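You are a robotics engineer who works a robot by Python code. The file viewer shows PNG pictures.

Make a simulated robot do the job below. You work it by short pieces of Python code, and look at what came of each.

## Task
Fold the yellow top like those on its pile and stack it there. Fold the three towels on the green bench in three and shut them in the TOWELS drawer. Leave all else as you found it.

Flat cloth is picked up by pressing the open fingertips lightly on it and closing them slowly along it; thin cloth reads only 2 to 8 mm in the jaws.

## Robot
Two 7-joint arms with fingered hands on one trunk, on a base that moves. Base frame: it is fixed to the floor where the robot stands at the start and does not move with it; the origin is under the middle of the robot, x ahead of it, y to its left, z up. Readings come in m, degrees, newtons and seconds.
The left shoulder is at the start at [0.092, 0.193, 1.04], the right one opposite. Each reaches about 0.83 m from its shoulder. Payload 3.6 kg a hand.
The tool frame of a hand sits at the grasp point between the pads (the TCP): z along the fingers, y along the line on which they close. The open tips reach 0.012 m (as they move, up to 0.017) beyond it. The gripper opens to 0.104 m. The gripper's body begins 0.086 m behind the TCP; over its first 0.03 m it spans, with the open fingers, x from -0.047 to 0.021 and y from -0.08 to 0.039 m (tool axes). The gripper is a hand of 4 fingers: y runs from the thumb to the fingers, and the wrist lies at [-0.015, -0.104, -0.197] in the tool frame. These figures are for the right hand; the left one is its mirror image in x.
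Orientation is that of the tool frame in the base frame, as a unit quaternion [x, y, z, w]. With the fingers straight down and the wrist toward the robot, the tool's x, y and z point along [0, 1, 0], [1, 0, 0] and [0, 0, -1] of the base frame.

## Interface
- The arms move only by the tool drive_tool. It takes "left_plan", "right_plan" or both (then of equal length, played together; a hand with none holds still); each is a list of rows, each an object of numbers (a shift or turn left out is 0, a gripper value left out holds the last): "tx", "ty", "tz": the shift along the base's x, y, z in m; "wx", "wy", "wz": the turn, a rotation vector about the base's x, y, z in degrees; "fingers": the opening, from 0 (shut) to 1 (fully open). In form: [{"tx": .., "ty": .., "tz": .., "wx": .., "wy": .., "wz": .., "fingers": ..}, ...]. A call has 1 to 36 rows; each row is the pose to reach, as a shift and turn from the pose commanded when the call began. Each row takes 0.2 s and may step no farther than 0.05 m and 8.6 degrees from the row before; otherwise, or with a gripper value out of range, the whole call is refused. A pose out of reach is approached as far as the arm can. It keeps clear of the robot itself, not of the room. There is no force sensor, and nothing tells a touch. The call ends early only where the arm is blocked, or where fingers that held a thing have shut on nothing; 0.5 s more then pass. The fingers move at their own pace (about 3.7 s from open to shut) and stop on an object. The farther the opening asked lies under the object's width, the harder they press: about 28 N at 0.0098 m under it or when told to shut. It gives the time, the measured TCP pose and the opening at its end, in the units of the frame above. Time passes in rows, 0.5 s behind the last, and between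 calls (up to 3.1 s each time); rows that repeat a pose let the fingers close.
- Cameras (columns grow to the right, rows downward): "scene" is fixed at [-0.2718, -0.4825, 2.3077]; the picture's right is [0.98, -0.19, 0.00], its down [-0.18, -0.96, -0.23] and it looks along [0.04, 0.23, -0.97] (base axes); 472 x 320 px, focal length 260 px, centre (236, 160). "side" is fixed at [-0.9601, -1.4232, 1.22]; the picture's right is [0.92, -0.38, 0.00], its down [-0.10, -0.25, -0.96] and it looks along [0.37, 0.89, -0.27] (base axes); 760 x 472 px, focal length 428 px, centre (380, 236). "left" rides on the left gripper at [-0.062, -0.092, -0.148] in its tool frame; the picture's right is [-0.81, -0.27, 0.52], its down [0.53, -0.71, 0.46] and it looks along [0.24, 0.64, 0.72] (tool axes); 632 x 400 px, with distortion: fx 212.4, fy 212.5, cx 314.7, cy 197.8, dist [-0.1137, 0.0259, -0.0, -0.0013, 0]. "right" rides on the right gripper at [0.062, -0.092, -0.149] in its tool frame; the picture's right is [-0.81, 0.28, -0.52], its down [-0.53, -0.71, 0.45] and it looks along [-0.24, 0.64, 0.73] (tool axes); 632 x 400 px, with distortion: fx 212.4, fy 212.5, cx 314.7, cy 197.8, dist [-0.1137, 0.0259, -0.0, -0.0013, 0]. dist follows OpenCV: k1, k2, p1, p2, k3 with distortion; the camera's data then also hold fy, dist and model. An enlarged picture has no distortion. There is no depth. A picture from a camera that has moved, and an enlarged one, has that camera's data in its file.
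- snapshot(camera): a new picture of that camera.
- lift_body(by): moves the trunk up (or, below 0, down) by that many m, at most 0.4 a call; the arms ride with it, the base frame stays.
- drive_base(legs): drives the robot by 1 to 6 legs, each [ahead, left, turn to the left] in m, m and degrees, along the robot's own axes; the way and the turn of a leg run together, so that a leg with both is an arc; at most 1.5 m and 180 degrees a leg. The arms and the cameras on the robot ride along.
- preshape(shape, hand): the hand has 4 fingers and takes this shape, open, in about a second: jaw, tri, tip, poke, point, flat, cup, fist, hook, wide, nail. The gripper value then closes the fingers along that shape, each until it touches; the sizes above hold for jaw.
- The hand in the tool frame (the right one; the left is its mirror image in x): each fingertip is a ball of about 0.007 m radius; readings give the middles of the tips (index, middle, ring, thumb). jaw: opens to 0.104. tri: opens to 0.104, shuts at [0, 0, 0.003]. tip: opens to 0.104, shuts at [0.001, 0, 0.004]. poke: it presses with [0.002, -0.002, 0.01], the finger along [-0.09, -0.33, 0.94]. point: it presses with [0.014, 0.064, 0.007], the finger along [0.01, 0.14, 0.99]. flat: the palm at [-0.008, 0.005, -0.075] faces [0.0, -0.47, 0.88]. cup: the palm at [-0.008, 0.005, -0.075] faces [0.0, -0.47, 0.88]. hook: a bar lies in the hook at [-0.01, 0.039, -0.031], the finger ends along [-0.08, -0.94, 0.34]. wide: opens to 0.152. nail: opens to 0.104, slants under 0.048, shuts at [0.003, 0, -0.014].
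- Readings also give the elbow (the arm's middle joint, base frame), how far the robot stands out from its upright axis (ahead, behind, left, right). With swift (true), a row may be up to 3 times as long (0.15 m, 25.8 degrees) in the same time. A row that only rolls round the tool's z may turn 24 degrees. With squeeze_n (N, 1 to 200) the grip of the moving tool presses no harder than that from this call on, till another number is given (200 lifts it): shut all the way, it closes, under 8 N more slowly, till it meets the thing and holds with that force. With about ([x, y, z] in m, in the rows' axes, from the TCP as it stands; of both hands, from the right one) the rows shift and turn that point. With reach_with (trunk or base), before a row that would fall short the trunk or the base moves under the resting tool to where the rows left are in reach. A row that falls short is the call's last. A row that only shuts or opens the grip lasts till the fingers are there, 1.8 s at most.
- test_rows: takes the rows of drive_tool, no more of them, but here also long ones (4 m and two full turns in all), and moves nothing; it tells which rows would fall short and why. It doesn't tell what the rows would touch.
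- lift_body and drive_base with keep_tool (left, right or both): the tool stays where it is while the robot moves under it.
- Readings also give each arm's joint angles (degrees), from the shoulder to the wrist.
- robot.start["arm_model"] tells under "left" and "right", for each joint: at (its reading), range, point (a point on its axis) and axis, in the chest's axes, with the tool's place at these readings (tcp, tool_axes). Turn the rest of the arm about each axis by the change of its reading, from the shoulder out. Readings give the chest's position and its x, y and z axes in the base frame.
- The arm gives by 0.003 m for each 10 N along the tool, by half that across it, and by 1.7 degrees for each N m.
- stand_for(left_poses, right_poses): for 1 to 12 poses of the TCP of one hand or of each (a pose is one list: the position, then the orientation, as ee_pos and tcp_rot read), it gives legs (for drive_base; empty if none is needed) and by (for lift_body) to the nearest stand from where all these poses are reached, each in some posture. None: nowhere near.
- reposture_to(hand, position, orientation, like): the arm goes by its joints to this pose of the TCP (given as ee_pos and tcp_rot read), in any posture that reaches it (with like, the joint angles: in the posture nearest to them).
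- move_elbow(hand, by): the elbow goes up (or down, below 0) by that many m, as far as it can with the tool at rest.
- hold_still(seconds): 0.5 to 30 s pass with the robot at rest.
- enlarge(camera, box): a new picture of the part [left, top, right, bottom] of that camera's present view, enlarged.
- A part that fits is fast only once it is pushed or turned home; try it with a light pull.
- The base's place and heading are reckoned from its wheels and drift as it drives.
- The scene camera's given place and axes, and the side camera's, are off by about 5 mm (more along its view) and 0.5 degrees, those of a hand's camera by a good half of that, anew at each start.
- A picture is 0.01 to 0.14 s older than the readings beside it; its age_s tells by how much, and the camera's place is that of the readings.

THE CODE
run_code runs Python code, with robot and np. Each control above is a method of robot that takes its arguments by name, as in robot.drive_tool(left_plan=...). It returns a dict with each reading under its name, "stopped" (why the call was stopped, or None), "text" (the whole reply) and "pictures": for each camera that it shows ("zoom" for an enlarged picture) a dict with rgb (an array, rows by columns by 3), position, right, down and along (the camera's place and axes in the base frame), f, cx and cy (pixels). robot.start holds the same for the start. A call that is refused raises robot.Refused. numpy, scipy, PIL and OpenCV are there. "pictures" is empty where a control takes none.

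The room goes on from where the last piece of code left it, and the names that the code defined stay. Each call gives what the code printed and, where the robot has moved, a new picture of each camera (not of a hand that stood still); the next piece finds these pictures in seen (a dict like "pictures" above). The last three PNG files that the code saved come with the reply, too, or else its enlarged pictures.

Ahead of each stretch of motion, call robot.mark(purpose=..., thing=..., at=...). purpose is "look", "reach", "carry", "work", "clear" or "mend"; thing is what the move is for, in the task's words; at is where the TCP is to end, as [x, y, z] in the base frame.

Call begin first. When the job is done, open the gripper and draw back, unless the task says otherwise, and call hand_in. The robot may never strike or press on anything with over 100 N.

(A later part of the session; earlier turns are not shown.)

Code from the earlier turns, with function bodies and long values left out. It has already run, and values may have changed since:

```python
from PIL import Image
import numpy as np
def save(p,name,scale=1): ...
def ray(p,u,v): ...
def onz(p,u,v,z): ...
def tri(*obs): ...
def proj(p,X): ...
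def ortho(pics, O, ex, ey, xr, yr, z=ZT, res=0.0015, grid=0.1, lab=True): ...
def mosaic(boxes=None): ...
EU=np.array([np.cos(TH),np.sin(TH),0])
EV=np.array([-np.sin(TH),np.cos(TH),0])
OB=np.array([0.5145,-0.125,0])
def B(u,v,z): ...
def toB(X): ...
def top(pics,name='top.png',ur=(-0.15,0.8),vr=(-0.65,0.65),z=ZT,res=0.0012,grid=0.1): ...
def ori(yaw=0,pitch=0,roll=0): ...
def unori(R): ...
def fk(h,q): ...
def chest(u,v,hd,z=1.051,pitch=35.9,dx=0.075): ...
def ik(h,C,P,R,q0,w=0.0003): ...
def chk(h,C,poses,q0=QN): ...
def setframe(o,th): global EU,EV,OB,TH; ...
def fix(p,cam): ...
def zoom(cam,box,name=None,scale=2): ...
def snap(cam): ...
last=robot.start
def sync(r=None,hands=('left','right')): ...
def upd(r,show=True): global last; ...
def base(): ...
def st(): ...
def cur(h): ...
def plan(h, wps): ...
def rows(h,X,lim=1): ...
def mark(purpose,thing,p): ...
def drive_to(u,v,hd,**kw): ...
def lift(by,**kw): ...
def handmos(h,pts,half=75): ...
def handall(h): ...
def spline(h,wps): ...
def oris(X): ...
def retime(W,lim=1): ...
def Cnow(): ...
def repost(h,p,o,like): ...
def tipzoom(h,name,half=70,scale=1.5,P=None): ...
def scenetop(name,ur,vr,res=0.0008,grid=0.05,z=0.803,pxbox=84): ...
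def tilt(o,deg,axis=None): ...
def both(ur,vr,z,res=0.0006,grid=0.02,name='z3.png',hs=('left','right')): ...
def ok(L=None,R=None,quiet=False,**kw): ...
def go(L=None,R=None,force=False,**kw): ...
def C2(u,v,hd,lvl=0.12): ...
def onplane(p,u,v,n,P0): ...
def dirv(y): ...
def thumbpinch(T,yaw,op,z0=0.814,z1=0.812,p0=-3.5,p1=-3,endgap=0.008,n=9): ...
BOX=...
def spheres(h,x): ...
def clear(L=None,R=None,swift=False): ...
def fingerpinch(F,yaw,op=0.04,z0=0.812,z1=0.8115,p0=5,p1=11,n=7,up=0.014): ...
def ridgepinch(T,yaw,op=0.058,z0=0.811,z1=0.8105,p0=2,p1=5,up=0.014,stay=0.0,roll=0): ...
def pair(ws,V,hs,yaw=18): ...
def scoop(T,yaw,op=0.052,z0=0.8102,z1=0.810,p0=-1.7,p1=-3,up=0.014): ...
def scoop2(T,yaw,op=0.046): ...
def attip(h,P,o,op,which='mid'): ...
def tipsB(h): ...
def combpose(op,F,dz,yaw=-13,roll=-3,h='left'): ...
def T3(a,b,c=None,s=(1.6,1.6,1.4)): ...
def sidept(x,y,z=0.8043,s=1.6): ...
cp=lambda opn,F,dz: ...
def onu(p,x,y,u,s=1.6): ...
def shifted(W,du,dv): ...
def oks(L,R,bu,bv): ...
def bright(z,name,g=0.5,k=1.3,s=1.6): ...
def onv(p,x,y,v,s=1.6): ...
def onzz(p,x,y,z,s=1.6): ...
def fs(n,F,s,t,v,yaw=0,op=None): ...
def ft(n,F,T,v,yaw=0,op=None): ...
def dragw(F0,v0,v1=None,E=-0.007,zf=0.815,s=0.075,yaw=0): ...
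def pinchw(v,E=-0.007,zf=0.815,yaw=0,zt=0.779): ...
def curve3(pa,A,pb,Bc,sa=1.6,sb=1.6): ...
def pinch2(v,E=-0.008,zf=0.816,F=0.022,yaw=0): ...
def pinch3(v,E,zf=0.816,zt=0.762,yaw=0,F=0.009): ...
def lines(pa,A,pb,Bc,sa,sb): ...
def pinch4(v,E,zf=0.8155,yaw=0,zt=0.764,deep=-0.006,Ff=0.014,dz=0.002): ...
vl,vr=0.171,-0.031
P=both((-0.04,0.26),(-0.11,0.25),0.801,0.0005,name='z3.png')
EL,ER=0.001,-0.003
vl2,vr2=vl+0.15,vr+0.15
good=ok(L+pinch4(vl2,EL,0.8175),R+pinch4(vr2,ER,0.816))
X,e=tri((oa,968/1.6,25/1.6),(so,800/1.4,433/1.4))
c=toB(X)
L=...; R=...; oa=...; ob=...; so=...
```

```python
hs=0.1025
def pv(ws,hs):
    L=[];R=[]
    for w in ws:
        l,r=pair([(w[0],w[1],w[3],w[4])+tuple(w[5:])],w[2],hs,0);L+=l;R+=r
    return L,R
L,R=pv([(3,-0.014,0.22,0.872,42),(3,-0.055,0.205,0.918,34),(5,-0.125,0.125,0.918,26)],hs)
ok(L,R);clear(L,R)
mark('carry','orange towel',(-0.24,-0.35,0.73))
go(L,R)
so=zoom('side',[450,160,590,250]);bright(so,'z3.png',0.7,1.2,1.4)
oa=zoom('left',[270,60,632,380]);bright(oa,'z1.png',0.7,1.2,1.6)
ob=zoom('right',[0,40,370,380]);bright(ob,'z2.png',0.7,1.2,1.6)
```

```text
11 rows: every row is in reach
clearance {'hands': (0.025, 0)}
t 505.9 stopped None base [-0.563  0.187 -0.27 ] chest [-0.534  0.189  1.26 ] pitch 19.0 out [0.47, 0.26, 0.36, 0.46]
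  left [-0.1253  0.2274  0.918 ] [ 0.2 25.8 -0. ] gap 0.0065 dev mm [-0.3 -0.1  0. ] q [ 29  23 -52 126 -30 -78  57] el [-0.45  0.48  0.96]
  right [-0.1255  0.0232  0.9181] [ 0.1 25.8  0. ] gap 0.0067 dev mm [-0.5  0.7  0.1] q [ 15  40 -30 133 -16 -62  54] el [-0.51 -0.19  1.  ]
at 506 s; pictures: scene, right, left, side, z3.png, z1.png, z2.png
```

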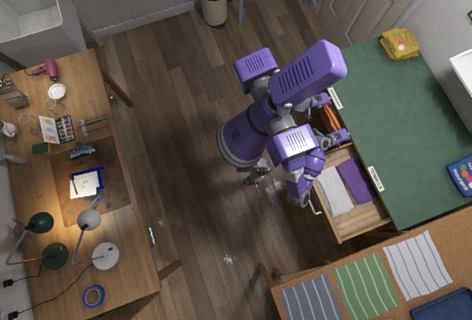

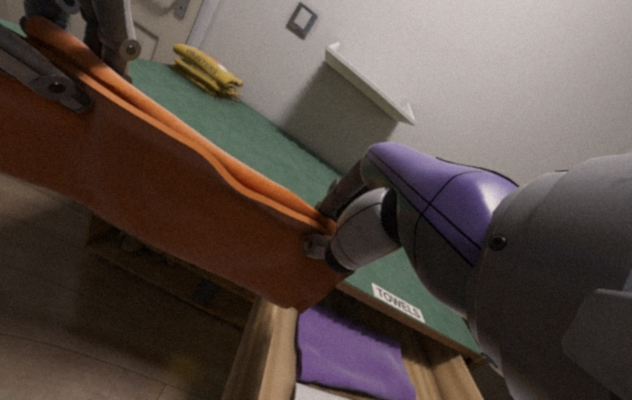

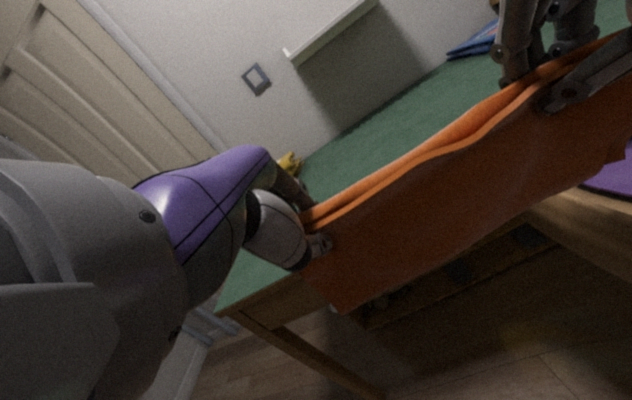

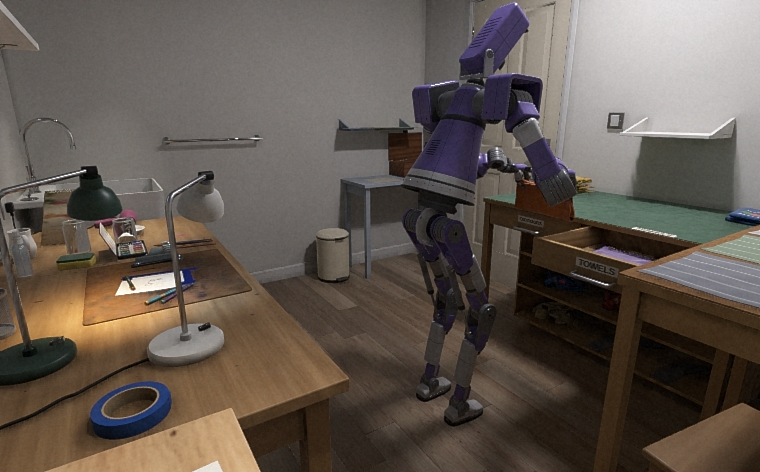

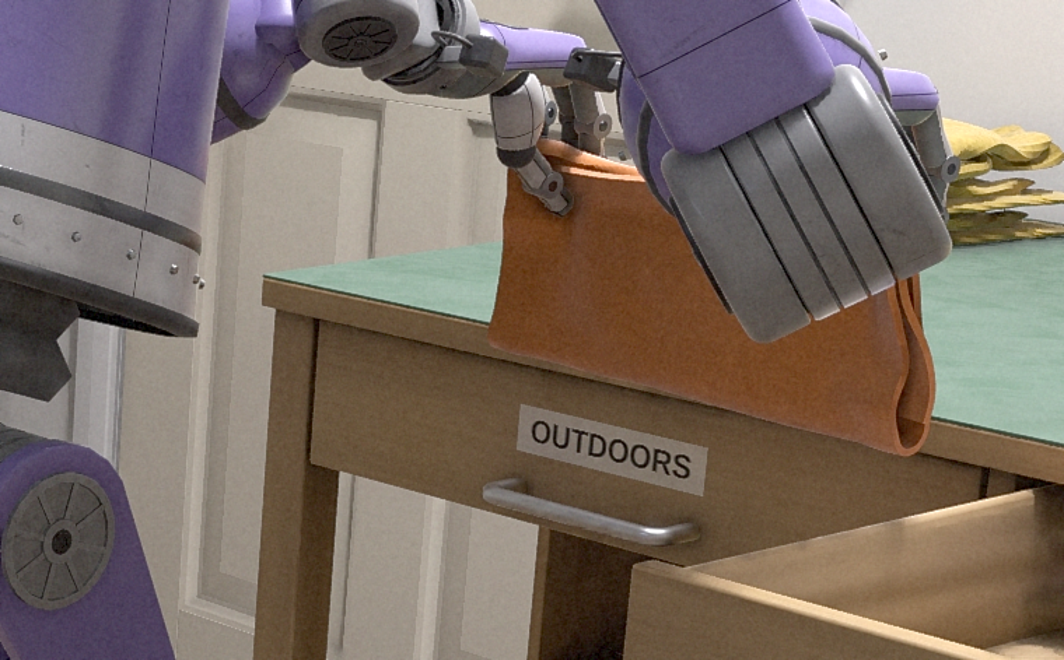

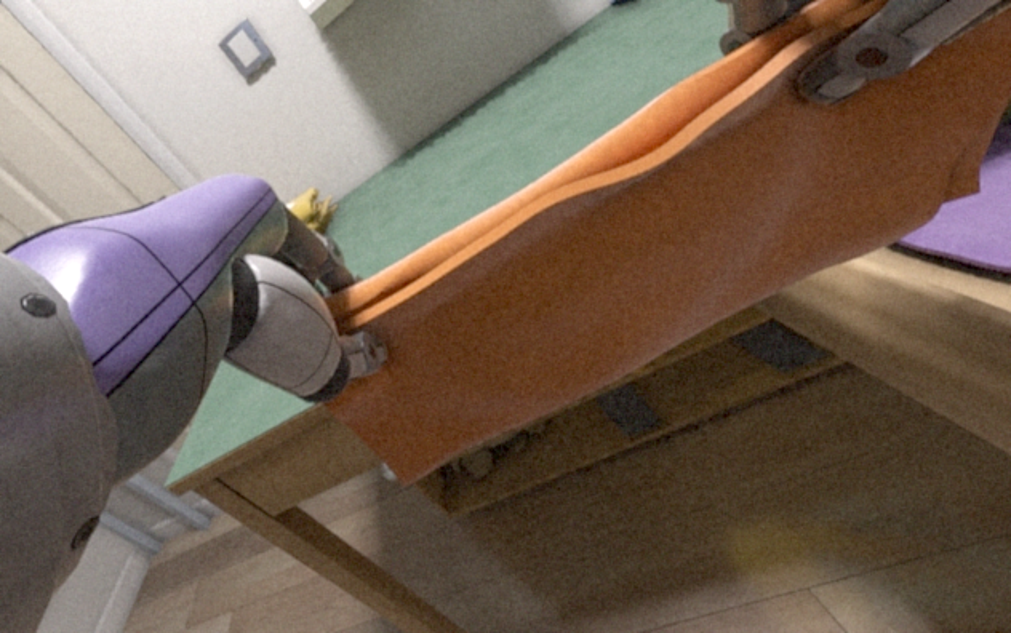

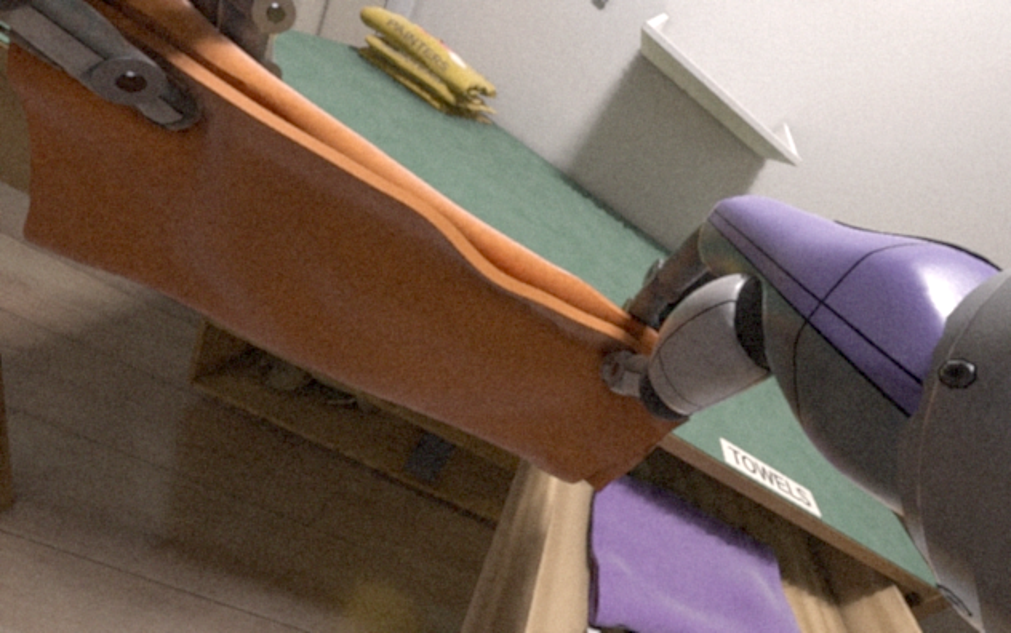

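```python
X,e=tri((oa,408/1.6,485/1.6),(so,490/1.4,345/1.4));print(toB(X).round(4),e)
X,e=tri((ob,575/1.6,483/1.6),(so,905/1.4,455/1.4));print(toB(X).round(4),e)
drive_to(-0.572,-0.18,0)
pl=snap('left');pr=snap('right')
Image.fromarray(np.hstack([ortho(p,OB,EU,EV,(-0.34,0.02),(-0.44,-0.04),0.692,0.0006,0.02)[0] for p in (pl,pr)])).save('z3.png')
save(pl,'z1.png',2);save(pr,'z2.png',2)
```

```text
[-0.132   0.2646  0.8178] [0.0024, 0.0024]
[-0.1165 -0.0153  0.8059] [0.0034, 0.0034]
t 510.0 stopped None base [-0.571 -0.182 -0.17 ] chest [-0.545 -0.182  1.26 ] pitch 19.0 out [0.47, 0.26, 0.36, 0.46]
  left [-0.1358 -0.1424  0.9182] [ 0.1 25.8  0.1] gap 0.0065 dev mm [0. 0. 0.] q [ 29  23 -52 126 -30 -78  57] el [-0.46  0.11  0.96]
  right [-0.1355 -0.347   0.918 ] [ 0.1 25.8  0. ] gap 0.0067 dev mm [0. 0. 0.] q [ 15  40 -30 133 -16 -62  54] el [-0.52 -0.56  1.  ]
Traceback (most recent call last):
  File "code213", line 5, in <module>
    Image.fromarray(np.hstack([ortho(p,OB,EU,EV,(-0.34,0.02),(-0.44,-0.04),0.692,0.0006,0.02)[0] for p in (pl,pr)])).save('z3.png')
                               ~~~~~^^^^^^^^^^^^^^^^^^^^^^^^^^^^^^^^^^^^^^^^^^^^^^^^^^^^^^^^^
  File "code5", line 10, in ortho
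    uv=proj(p,P).astype(np.float32);h,w=p['rgb'].shape[:2]
       ~~~~^^^^^
  File "code4", line 20, in proj
    X=np.asarray(X,float)-np.array(p['position'])
                                   ~^^^^^^^^^^^^
TypeError: string indices must be integers, not 'str'
at 510 s; pictures: scene, right, left, side
```

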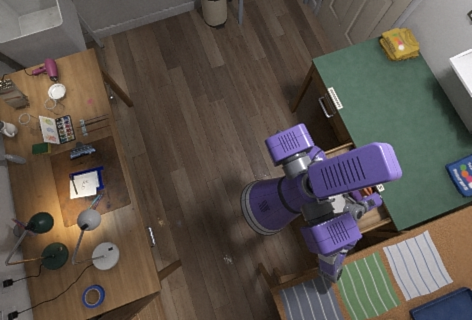

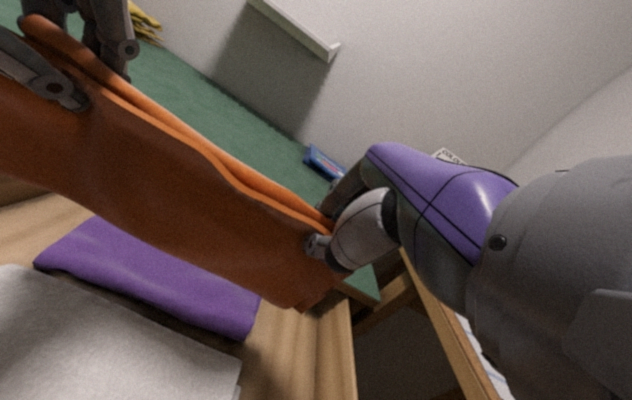

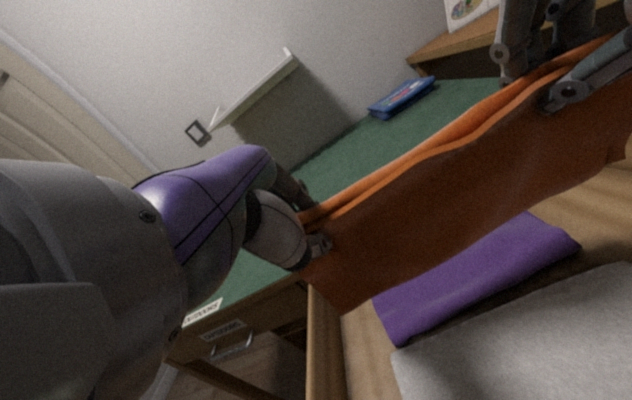

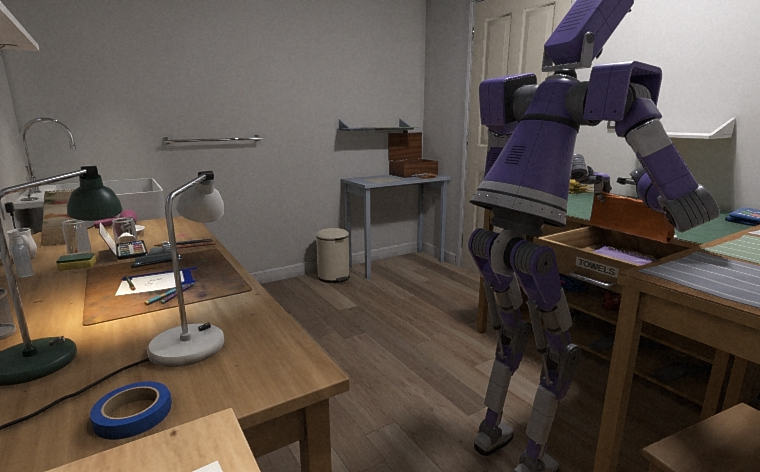

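```python
P=both((-0.24,0.02),(-0.44,-0.04),0.695,0.0006,name='z3.png')
print('bench corner',onzz(pr,381,301,0.801,1),'edge',onzz(pl,225,311,0.801,1),onzz(pl,290,276,0.801,1))
oa,ob=pl,pr
T3((398,348),(34,265),None,(1,1,1));T3((582,250),(244,342),None,(1,1,1))
```

```text
bench corner [-0.0209 -0.5815  0.801 ] edge [-0.0157  0.1679  0.801 ] [-0.0139 -0.0027  0.801 ]
hands [-0.134  -0.1178  0.6919] [0.0006, 0.0006] 
hands [-0.1048 -0.3895  0.6677] [0.0008, 0.0008]
at 510 s; pictures: z3.png
```

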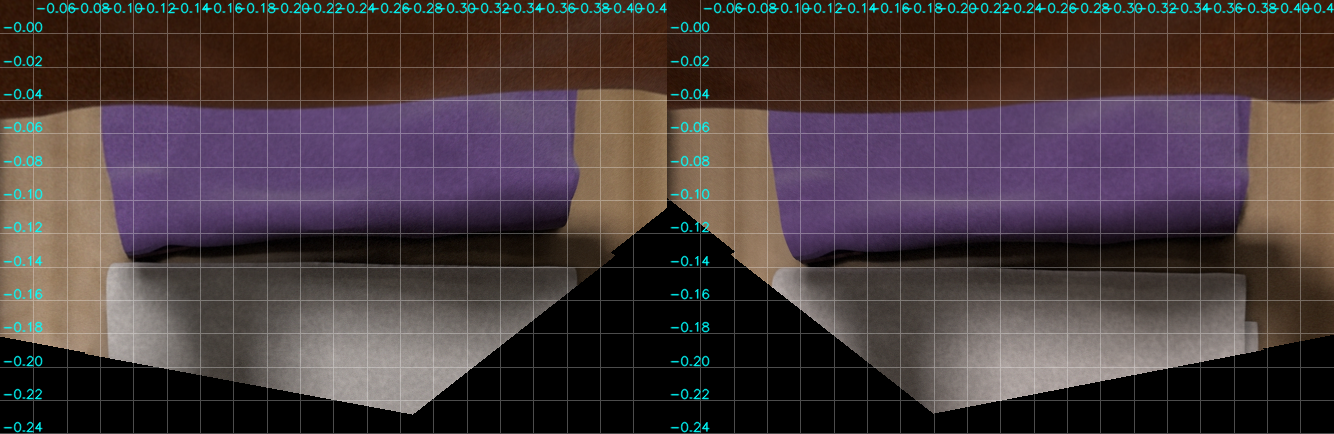

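```python
BOX['dfront']=((-0.346,-0.319),(-0.532,-0.008),(0.665,0.772))
V=-0.245
lay=[(4,-0.157,0.813,19),(2,-0.180,0.783,14),(3,-0.218,0.749,8),(3,-0.241,0.726,2)]
L,R=pair(lay,V,hs,0)
ok(L,R);clear(L,R)
go(L,R)
oa=zoom('left',[250,20,632,360]);bright(oa,'z1.png',0.7,1.2,1.6)
ob=zoom('right',[0,20,382,360]);bright(ob,'z2.png',0.7,1.2,1.6)
```

```text
12 rows: every row is in reach
clearance {('left', 'dfront'): (0.013, 11), ('right', 'dfront'): (0.013, 11), 'hands': (0.027, 11)}
t 513.1 stopped None base [-0.571 -0.182 -0.17 ] chest [-0.545 -0.18   1.26 ] pitch 19.0 out [0.38, 0.26, 0.36, 0.44]
  left [-0.2408 -0.1417  0.7258] [-0.   2.  -0.1] gap 0.0043 dev mm [ 0.2  0.8 -0.2] q [ 18  23 -56 108 -22 -69  65] el [-0.51  0.11  0.96]
  right [-0.2408 -0.3464  0.7261] [ 0.2  2.  -0. ] gap 0.0051 dev mm [0.2 1.1 0.1] q [  6  37 -37 114 -12 -54  56] el [-0.56 -0.55  1.  ]
at 513 s; pictures: scene, right, left, side, z1.png, z2.png
```

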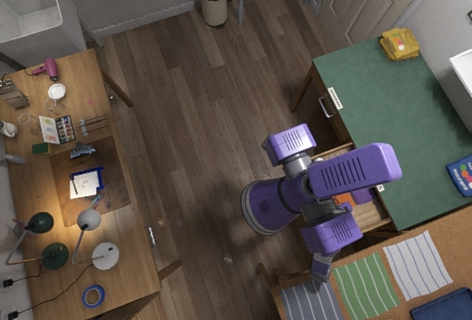

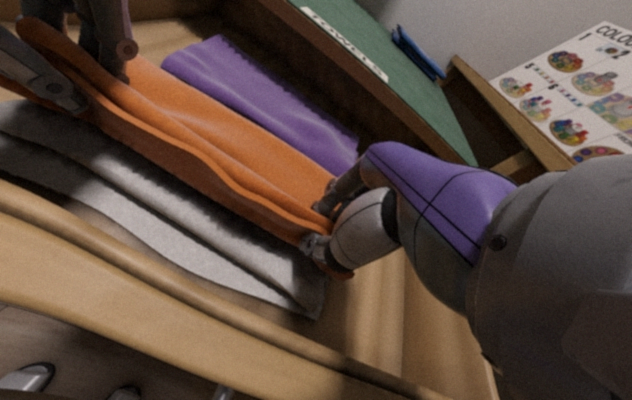

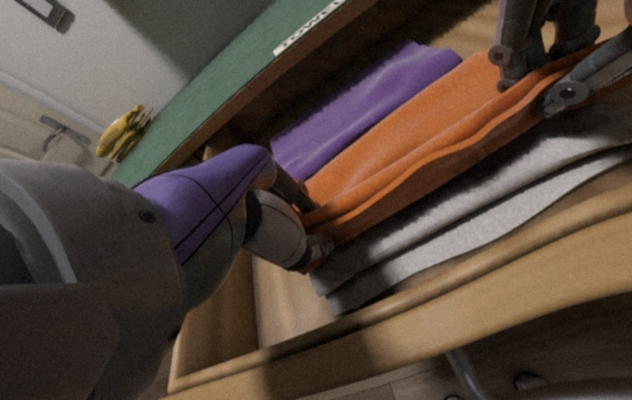

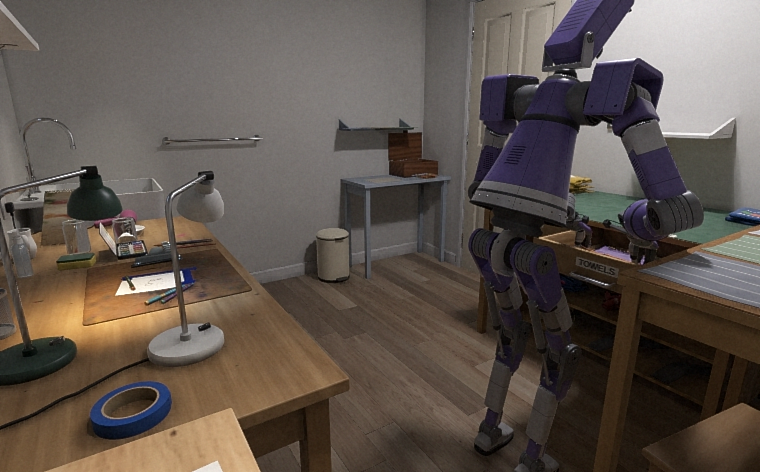

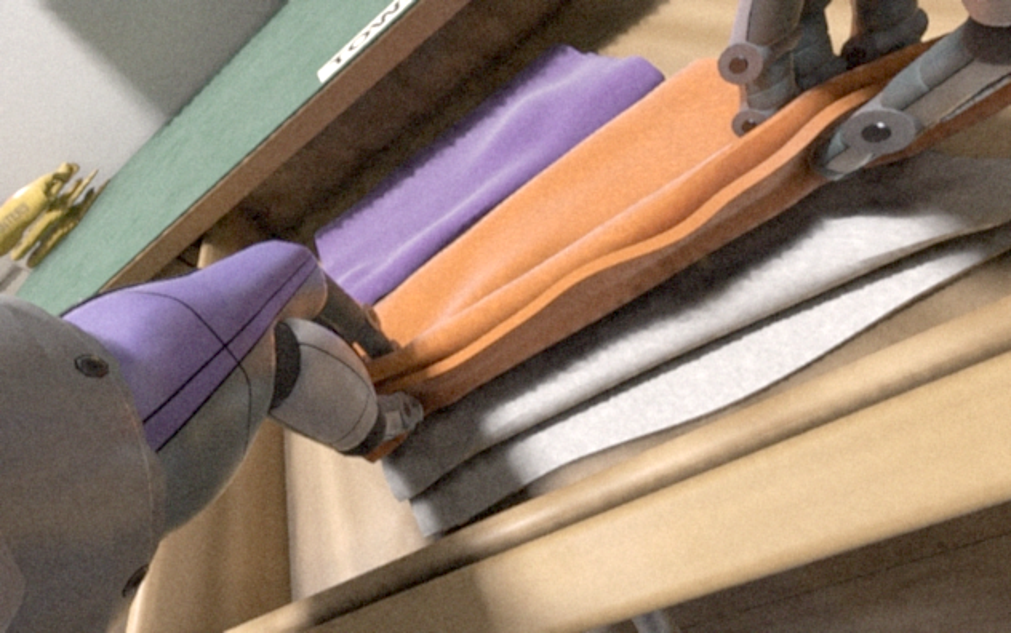

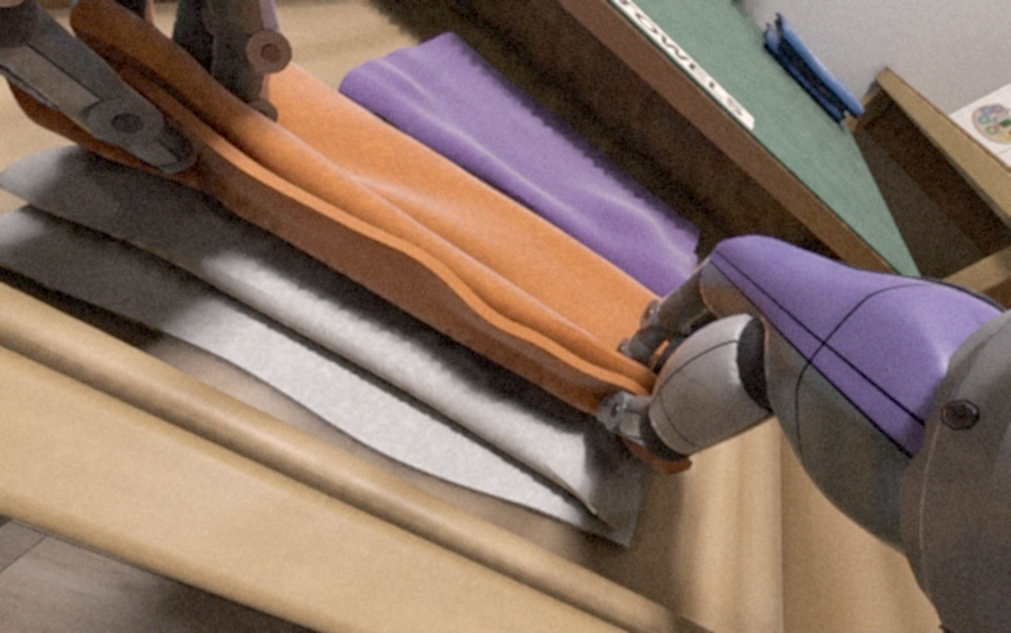

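```python
rel=[(4,-0.247,0.726,-4,0.021),(4,-0.270,0.731,-15,0.027),(2,-0.271,0.757,-17,0.028),(3,-0.262,0.812,-8,0.03)]
L,R=pair(rel,V,hs,0)
ok(L,R);clear(L,R)
mark('clear','orange towel',R[-1][1])
go(L,R)
P=both((-0.34,0.02),(-0.44,-0.04),0.71,0.0006,name='z3.png')
oa=zoom('left',[250,20,632,360]);bright(oa,'z1.png',0.7,1.2,1.6)
ob=zoom('right',[0,20,382,360]);bright(ob,'z2.png',0.7,1.2,1.6)
```

```text
13 rows: every row is in reach
clearance {('left', 'dfront'): (0.011, 6), ('right', 'dfront'): (0.011, 6), 'hands': (0.027, 12)}
t 516.6 stopped None base [-0.571 -0.182 -0.17 ] chest [-0.544 -0.18   1.26 ] pitch 19.1 out [0.37, 0.26, 0.37, 0.47]
  left [-0.2616 -0.1415  0.8125] [ 0.1 -7.7  0.1] gap 0.0294 dev mm [0.4 1.  0.5] q [ 23  23 -53 125  -7 -92  56] el [-0.49  0.11  0.96]
  right [-0.2619 -0.3463  0.8119] [ 0.1 -7.7  0.1] gap 0.03 dev mm [ 0.1  1.2 -0.1] q [ 12  44 -35 132   7 -78  52] el [-0.53 -0.58  1.01]
at 517 s; pictures: scene, right, left, side, z3.png, z1.png, z2.png
```

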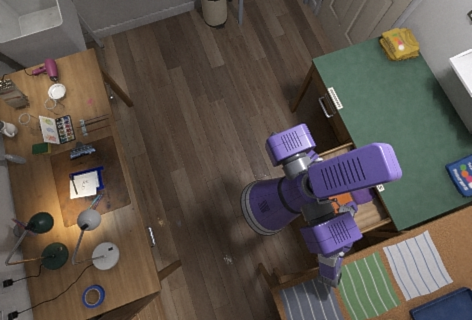

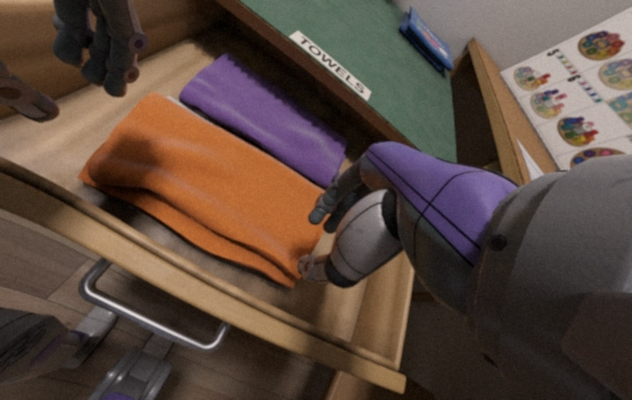

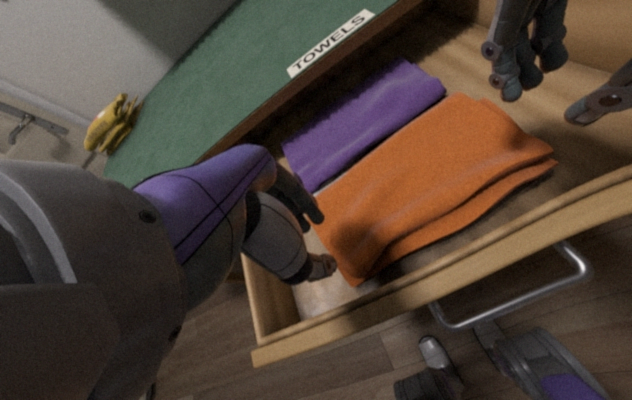

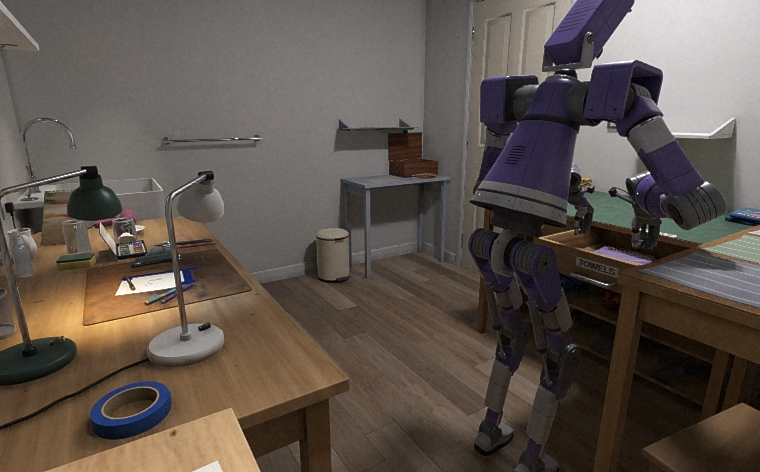

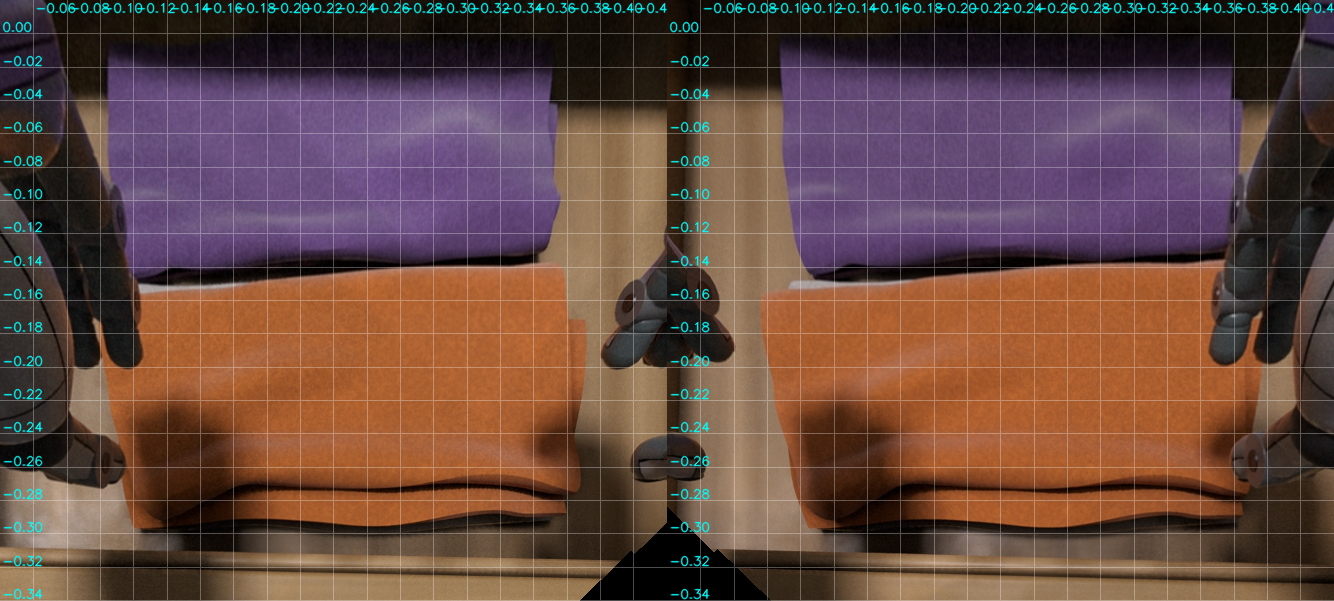

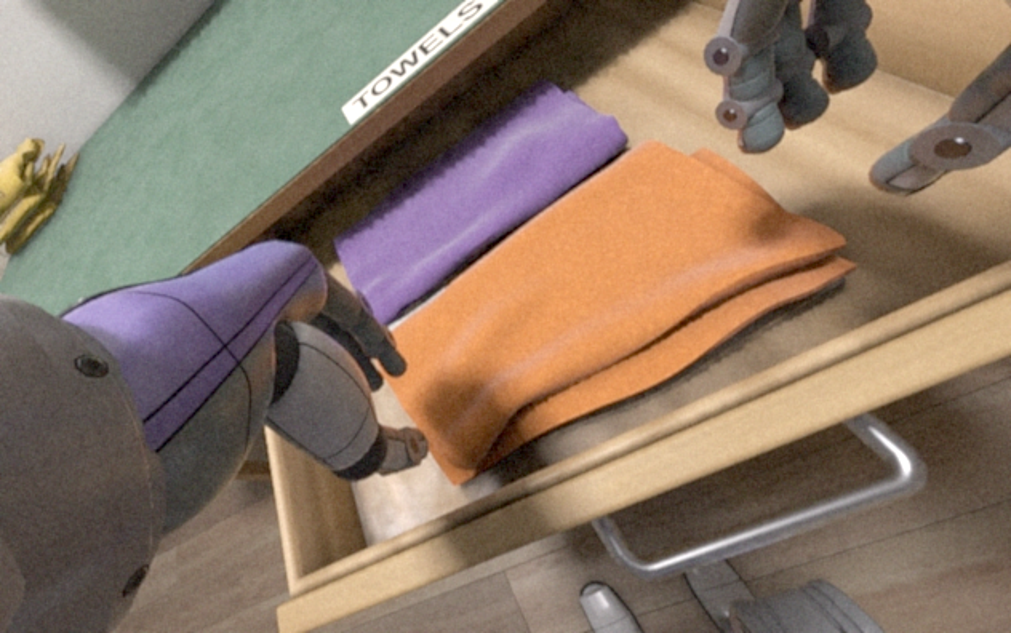

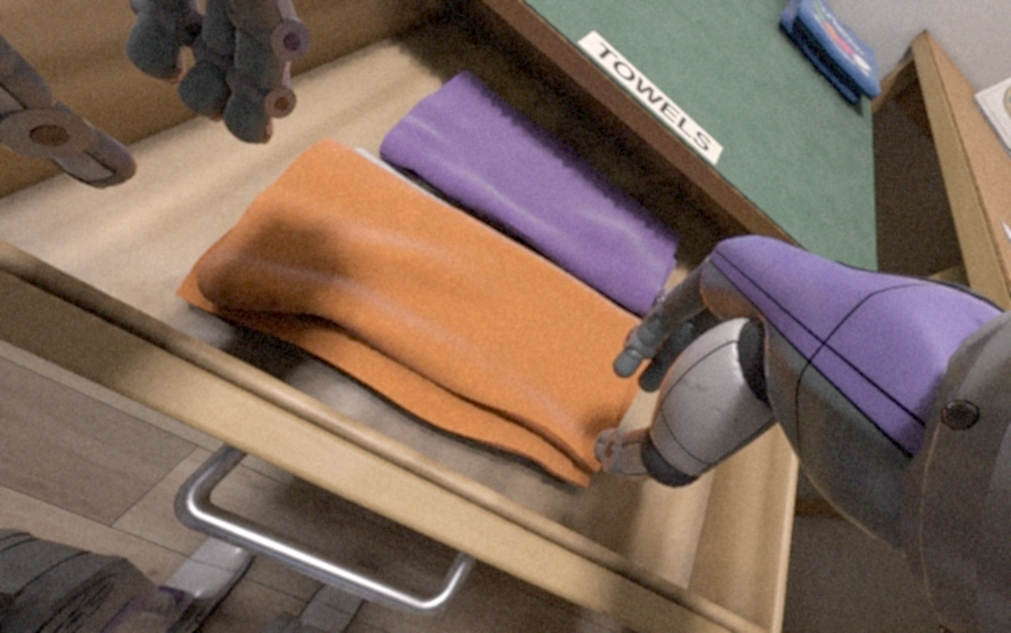

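```python
T3((845,243),(598,470));T3((658,142),(640,320))
print('outer face',onzz(oa,600,518,0.772),onzz(oa,1000,358,0.772),onzz(ob,250,452,0.772),onzz(ob,600,622,0.772))
vp=-0.392
R=[(3,(-0.33,-0.375,0.828),(2,5,0),0.016),(3,(-0.392,vp,0.80),(2,22,0),0.002),(3,(-0.396,vp,0.735),(0,40,0),0.0),(2,(-0.383,vp,0.70),(0,49,0),0.0),(2,(-0.362,vp,0.697),(0,50,0),0.0),(13,(-0.065,vp,0.697),(0,50,0),0.0)]
L=[(6,(-0.225,-0.125,0.875),(0,6,0),0.058),(9,(-0.21,-0.11,0.885),(0,10,0),0.104)]
ok(L,R+[(3,(-0.02,vp,0.697))]);clear(L,R[:4])
X=retime({'right':R})['right']
chk('right',Cnow(),[tuple(float(a) for a in np.round(x[:6],3)) for x in X[1::2]],np.array(last['right_joint angles']))
```

```text
hands [-0.2726 -0.3909  0.7027] [0.0001, 0.0001] 
hands [-0.1601 -0.3623  0.7363] [0.0037, 0.0037] 
outer face [-0.3429 -0.1958  0.772 ] [-0.3453 -0.3372  0.772 ] [-0.3437 -0.2244  0.772 ] [-0.3516 -0.3938  0.772 ]
29 rows: every row is in reach
clearance {('right', 'dfront'): (0.025, 14), 'hands': (0.048, 0)}
right (-0.308, -0.367, 0.827, 1.704, 0.262, -0.0) err 0.000 0.0 [ -5  53 -32 141  -8 -67  61] elbow [-0.59 -0.61  1.06]
right (-0.355, -0.383, 0.824, 2.0, 10.295, 0.0) err 0.000 0.0 [-27  57 -28 141 -38 -54  79] elbow [-0.64 -0.63  1.11]
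right (-0.392, -0.392, 0.8, 2.0, 22.0, 0.0) err 0.000 0.0 [-33  55 -35 128 -76 -52 107] elbow [-0.66 -0.62  1.12]
right (-0.396, -0.392, 0.757, 0.519, 34.364, 0.0) err 0.000 0.0 [ -25   47  -44  108 -100  -59  129] elbow [-0.67 -0.59  1.08]
right (-0.392, -0.392, 0.713, 0.0, 45.549, 0.0) err 0.000 0.0 [ -15   37  -50   84 -115  -71  145] elbow [-0.66 -0.54  1.03]
right (-0.374, -0.392, 0.698, 0.0, 49.725, 0.0) err 0.000 0.0 [ -10   33  -51   75 -118  -74  150] elbow [-0.64 -0.52  1.01]
right (-0.348, -0.392, 0.697, 0.0, 50.0, 0.0) err 0.000 0.0 [  -7   33  -51   75 -117  -72  150] elbow [-0.63 -0.52  1.  ]
right (-0.316, -0.392, 0.697, 0.0, 50.0, 0.0) err 0.000 0.0 [  -4   33  -50   75 -116  -68  149] elbow [-0.62 -0.52  0.99]
right (-0.279, -0.392, 0.697, 0.0, 50.0, 0.0) err 0.000 0.0 [   0   33  -49   75 -114  -64  148] elbow [-0.6  -0.52  0.99]
right (-0.235, -0.392, 0.697, 0.0, 50.0, 0.0) err 0.000 0.0 [   5   32  -48   73 -113  -59  148] elbow [-0.58 -0.52  0.98]
right (-0.185, -0.392, 0.697, 0.0, 50.0, 0.0) err 0.000 0.0 [  11   30  -47   70 -112  -55  149] elbow [-0.55 -0.51  0.97]
right (-0.129, -0.392, 0.697, 0.0, 50.0, 0.0) err 0.000 0.0 [  18   27  -47   63 -111  -51  151] elbow [-0.51 -0.5   0.97]
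right (-0.065, -0.392, 0.697, 0.0, 50.0, 0.0) err 0.000 0.0 [  29   23  -49   52 -113  -47  156] elbow [-0.46 -0.47  0.96]
at 517 s; pictures: scene, side
```

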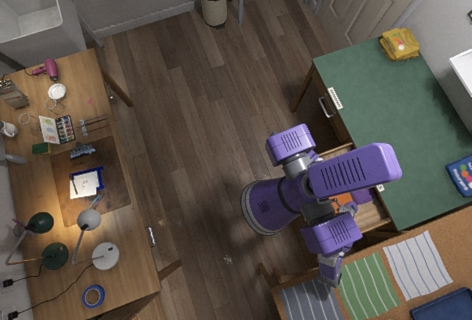

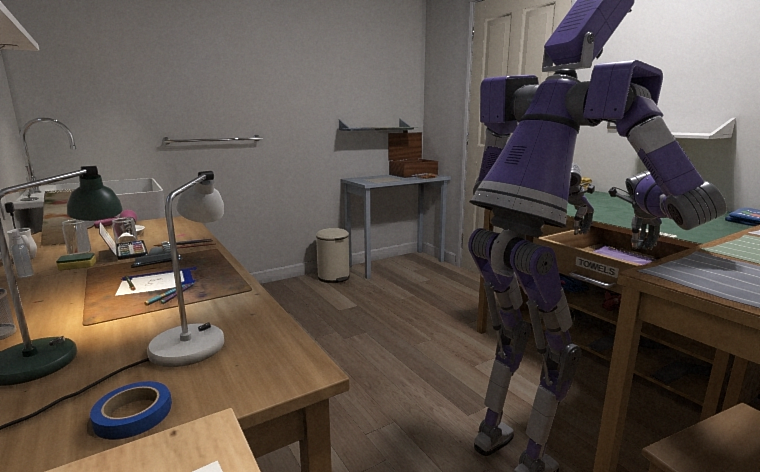

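```python
vp=-0.078;yw=-7
def lw(n,u,z,t,op=0.0,v=None,y=None): return (n,(u,vp if v is None else v,z),tilt((yw if y is None else y,0,0),t),op)
L=[lw(3,-0.315,0.828,4,0.016,-0.085,-6),lw(3,-0.383,0.803,22,0.002,-0.05,-12),lw(3,-0.389,0.738,40,0,-0.062,-10),lw(2,-0.378,0.702,49,0,-0.075,-8),lw(2,-0.358,0.697,50),lw(13,-0.06,0.697,50)]
R=[(6,(-0.225,-0.335,0.875),(0,6,0),0.058),(9,(-0.20,-0.32,0.885),(0,10,0),0.104)]
ok(L+[lw(3,-0.015,0.697,50)],R);clear(L[:4],R)
X=retime({'left':L})['left']
chk('left',Cnow(),[tuple(float(a) for a in np.round(x[:6],3)) for x in X[1::3]],np.array(last['left_joint angles']))
```

```text
29 rows: left hand would fall short: row 7, 8, 9, 10, 11, 12, 13, 14, 15, 16, 17, 18, 19 (row 7: the arm would meet the robot's body; short by 0.003 m and 1.0 degrees; another posture of the arm reaches the last pose; with reach_with the robot looks for a place from which the rows are in reach)
clearance {('left', 'dfront'): (0.019, 14)}
left (-0.296, -0.101, 0.827, -3.916, -0.553, 0.197) err 0.000 0.0 [ 15  36 -54 137 -15 -85  59] elbow [-0.53  0.18  0.99]
left (-0.368, -0.056, 0.815, -11.585, 15.393, 3.146) err 0.000 0.0 [ -1  54 -66 136 -53 -66  81] elbow [-0.58  0.25  1.06]
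left (-0.388, -0.057, 0.761, -12.957, 33.705, 7.416) err 0.000 0.0 [ -1  46 -76 110 -88 -71 107] elbow [-0.6   0.22  1.03]
left (-0.378, -0.075, 0.702, -12.091, 48.363, 9.096) err 0.000 0.0 [   5   30  -80   77 -103  -83  128] elbow [-0.59  0.14  0.98]
left (-0.345, -0.078, 0.697, -10.814, 49.494, 8.264) err 0.000 0.0 [   8   28  -79   75 -101  -81  129] elbow [-0.57  0.13  0.97]
left (-0.295, -0.078, 0.697, -10.814, 49.494, 8.264) err 0.000 0.0 [ 13  28 -77  75 -99 -76 129] elbow [-0.55  0.13  0.97]
left (-0.232, -0.078, 0.697, -10.814, 49.494, 8.264) err 0.000 0.0 [ 19  27 -75  73 -95 -70 129] elbow [-0.52  0.13  0.96]
left (-0.154, -0.078, 0.697, -10.814, 49.494, 8.264) err 0.000 0.0 [ 27  24 -72  66 -92 -63 131] elbow [-0.48  0.11  0.96]
left (-0.06, -0.078, 0.697, -10.814, 49.494, 8.264) err 0.000 0.0 [ 38  17 -72  50 -92 -56 139] elbow [-0.42  0.07  0.97]
at 517 s; pictures: scene, side
```

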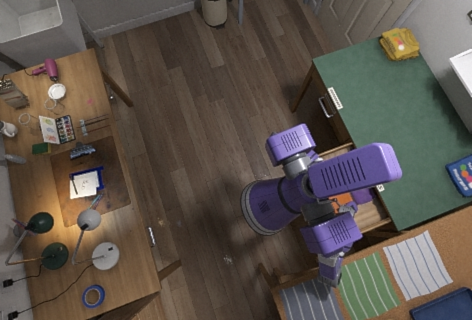

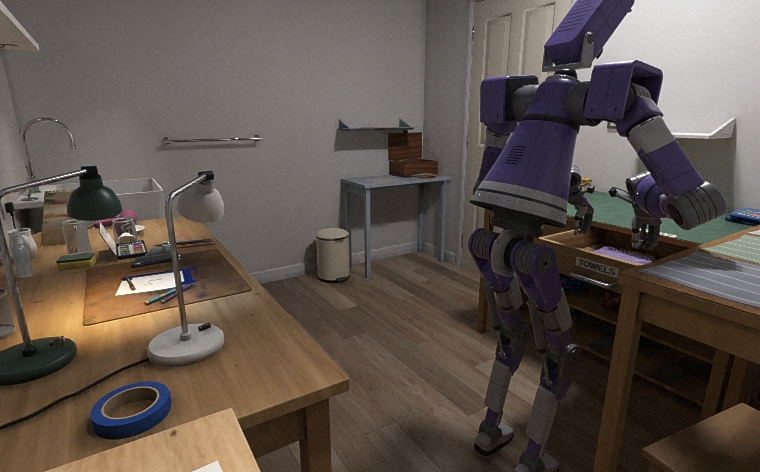

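```python
vp=-0.266
R=[(3,(-0.35,-0.30,0.83),(4,5,0),0.016),(3,(-0.418,-0.31,0.795),(5,22,0),0.002),(3,(-0.432,-0.285,0.722),(2,36,0),0.0),(2,(-0.424,-0.268,0.672),(0,40,0),0.0),(2,(-0.402,vp,0.667),(0,40,0),0.0),(13,(-0.09,vp,0.667),(0,40,0),0.0)]
L=[(6,(-0.235,-0.03,0.875),(0,6,0),0.058),(9,(-0.22,-0.02,0.89),(0,10,0),0.104)]
for b in((-0.585,-0.085),(-0.59,-0.07)): oks(L,R+[(3,(-0.055,vp,0.667))],*b)
```

```text
stand -0.585 -0.085: 29 rows: right hand would fall short: row 10, 11, 12, 13 (row 10: the arm would meet the robot's body; short by 0.011 m and 1.0 degrees; another posture of the arm reaches the last pose; with reach_with the robot looks for a place from which the rows are in reach)
stand -0.59 -0.07: 29 rows: right hand would fall short: row 11 (row 11: the arm would meet the robot's body; short by 0.01 m and 1.0 degrees; another posture of the arm reaches the last pose; with reach_with the robot looks for a place from which the rows are in reach)
at 517 s; pictures: scene, side
```

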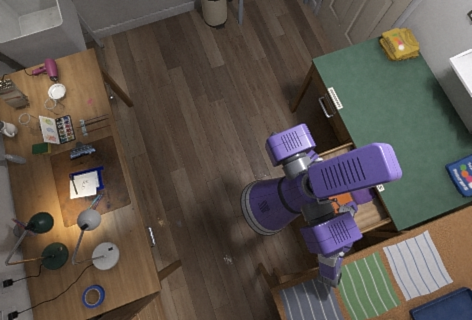

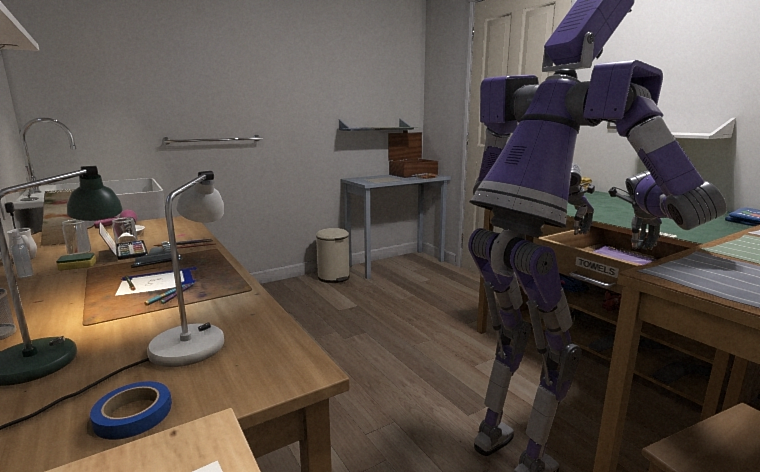

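```python
vp=-0.282
R=[(3,(-0.35,-0.285,0.83),(3,5,0),0.016),(3,(-0.418,-0.305,0.795),(4,22,0),0.002),(3,(-0.432,-0.292,0.722),(1,36,0),0.0),(2,(-0.424,-0.283,0.672),(0,40,0),0.0),(2,(-0.402,vp,0.667),(0,40,0),0.0),(13,(-0.09,vp,0.667),(0,40,0),0.0)]
L=[(6,(-0.245,-0.01,0.875),(0,6,0),0.058),(9,(-0.23,0.0,0.89),(0,10,0),0.104)]
for b in((-0.595,-0.06),(-0.59,-0.045)): oks(L,R+[(3,(-0.055,vp,0.667))],*b)
```

```text
stand -0.595 -0.06: 29 rows: every row is in reach
stand -0.59 -0.045: 29 rows: every row is in reach
at 517 s; pictures: scene, side
```

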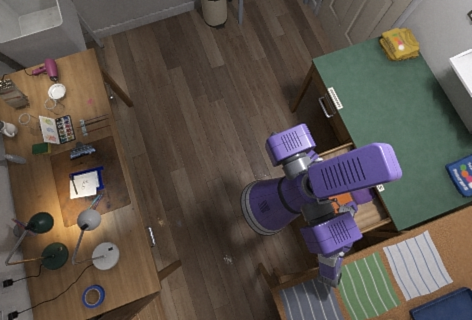

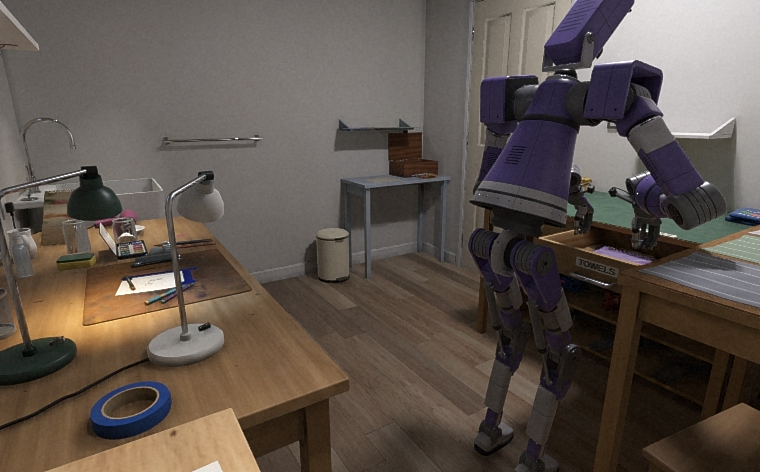

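```python
mark('reach','TOWELS drawer',(-0.41,vp,0.667))
drive_to(-0.592,-0.055,0)
P=both((-0.44,-0.24),(-0.40,-0.10),0.688,0.0005,name='z3.png')
```

```text
t 518.7 stopped None base [-0.592 -0.052  0.03 ] chest [-0.565 -0.052  1.26 ] pitch 19.1 out [0.37, 0.26, 0.37, 0.47]
  left [-0.2826 -0.013   0.8123] [ 0.1 -7.8  0. ] gap 0.0294 dev mm [0. 0. 0.] q [ 23  23 -53 125  -7 -92  56] el [-0.51  0.24  0.96]
  right [-0.2819 -0.2179  0.8124] [ 0.3 -7.7  0.1] gap 0.03 dev mm [0. 0. 0.] q [ 12  44 -35 132   7 -78  52] el [-0.55 -0.45  1.01]
at 519 s; pictures: scene, right, left, side, z3.png
```

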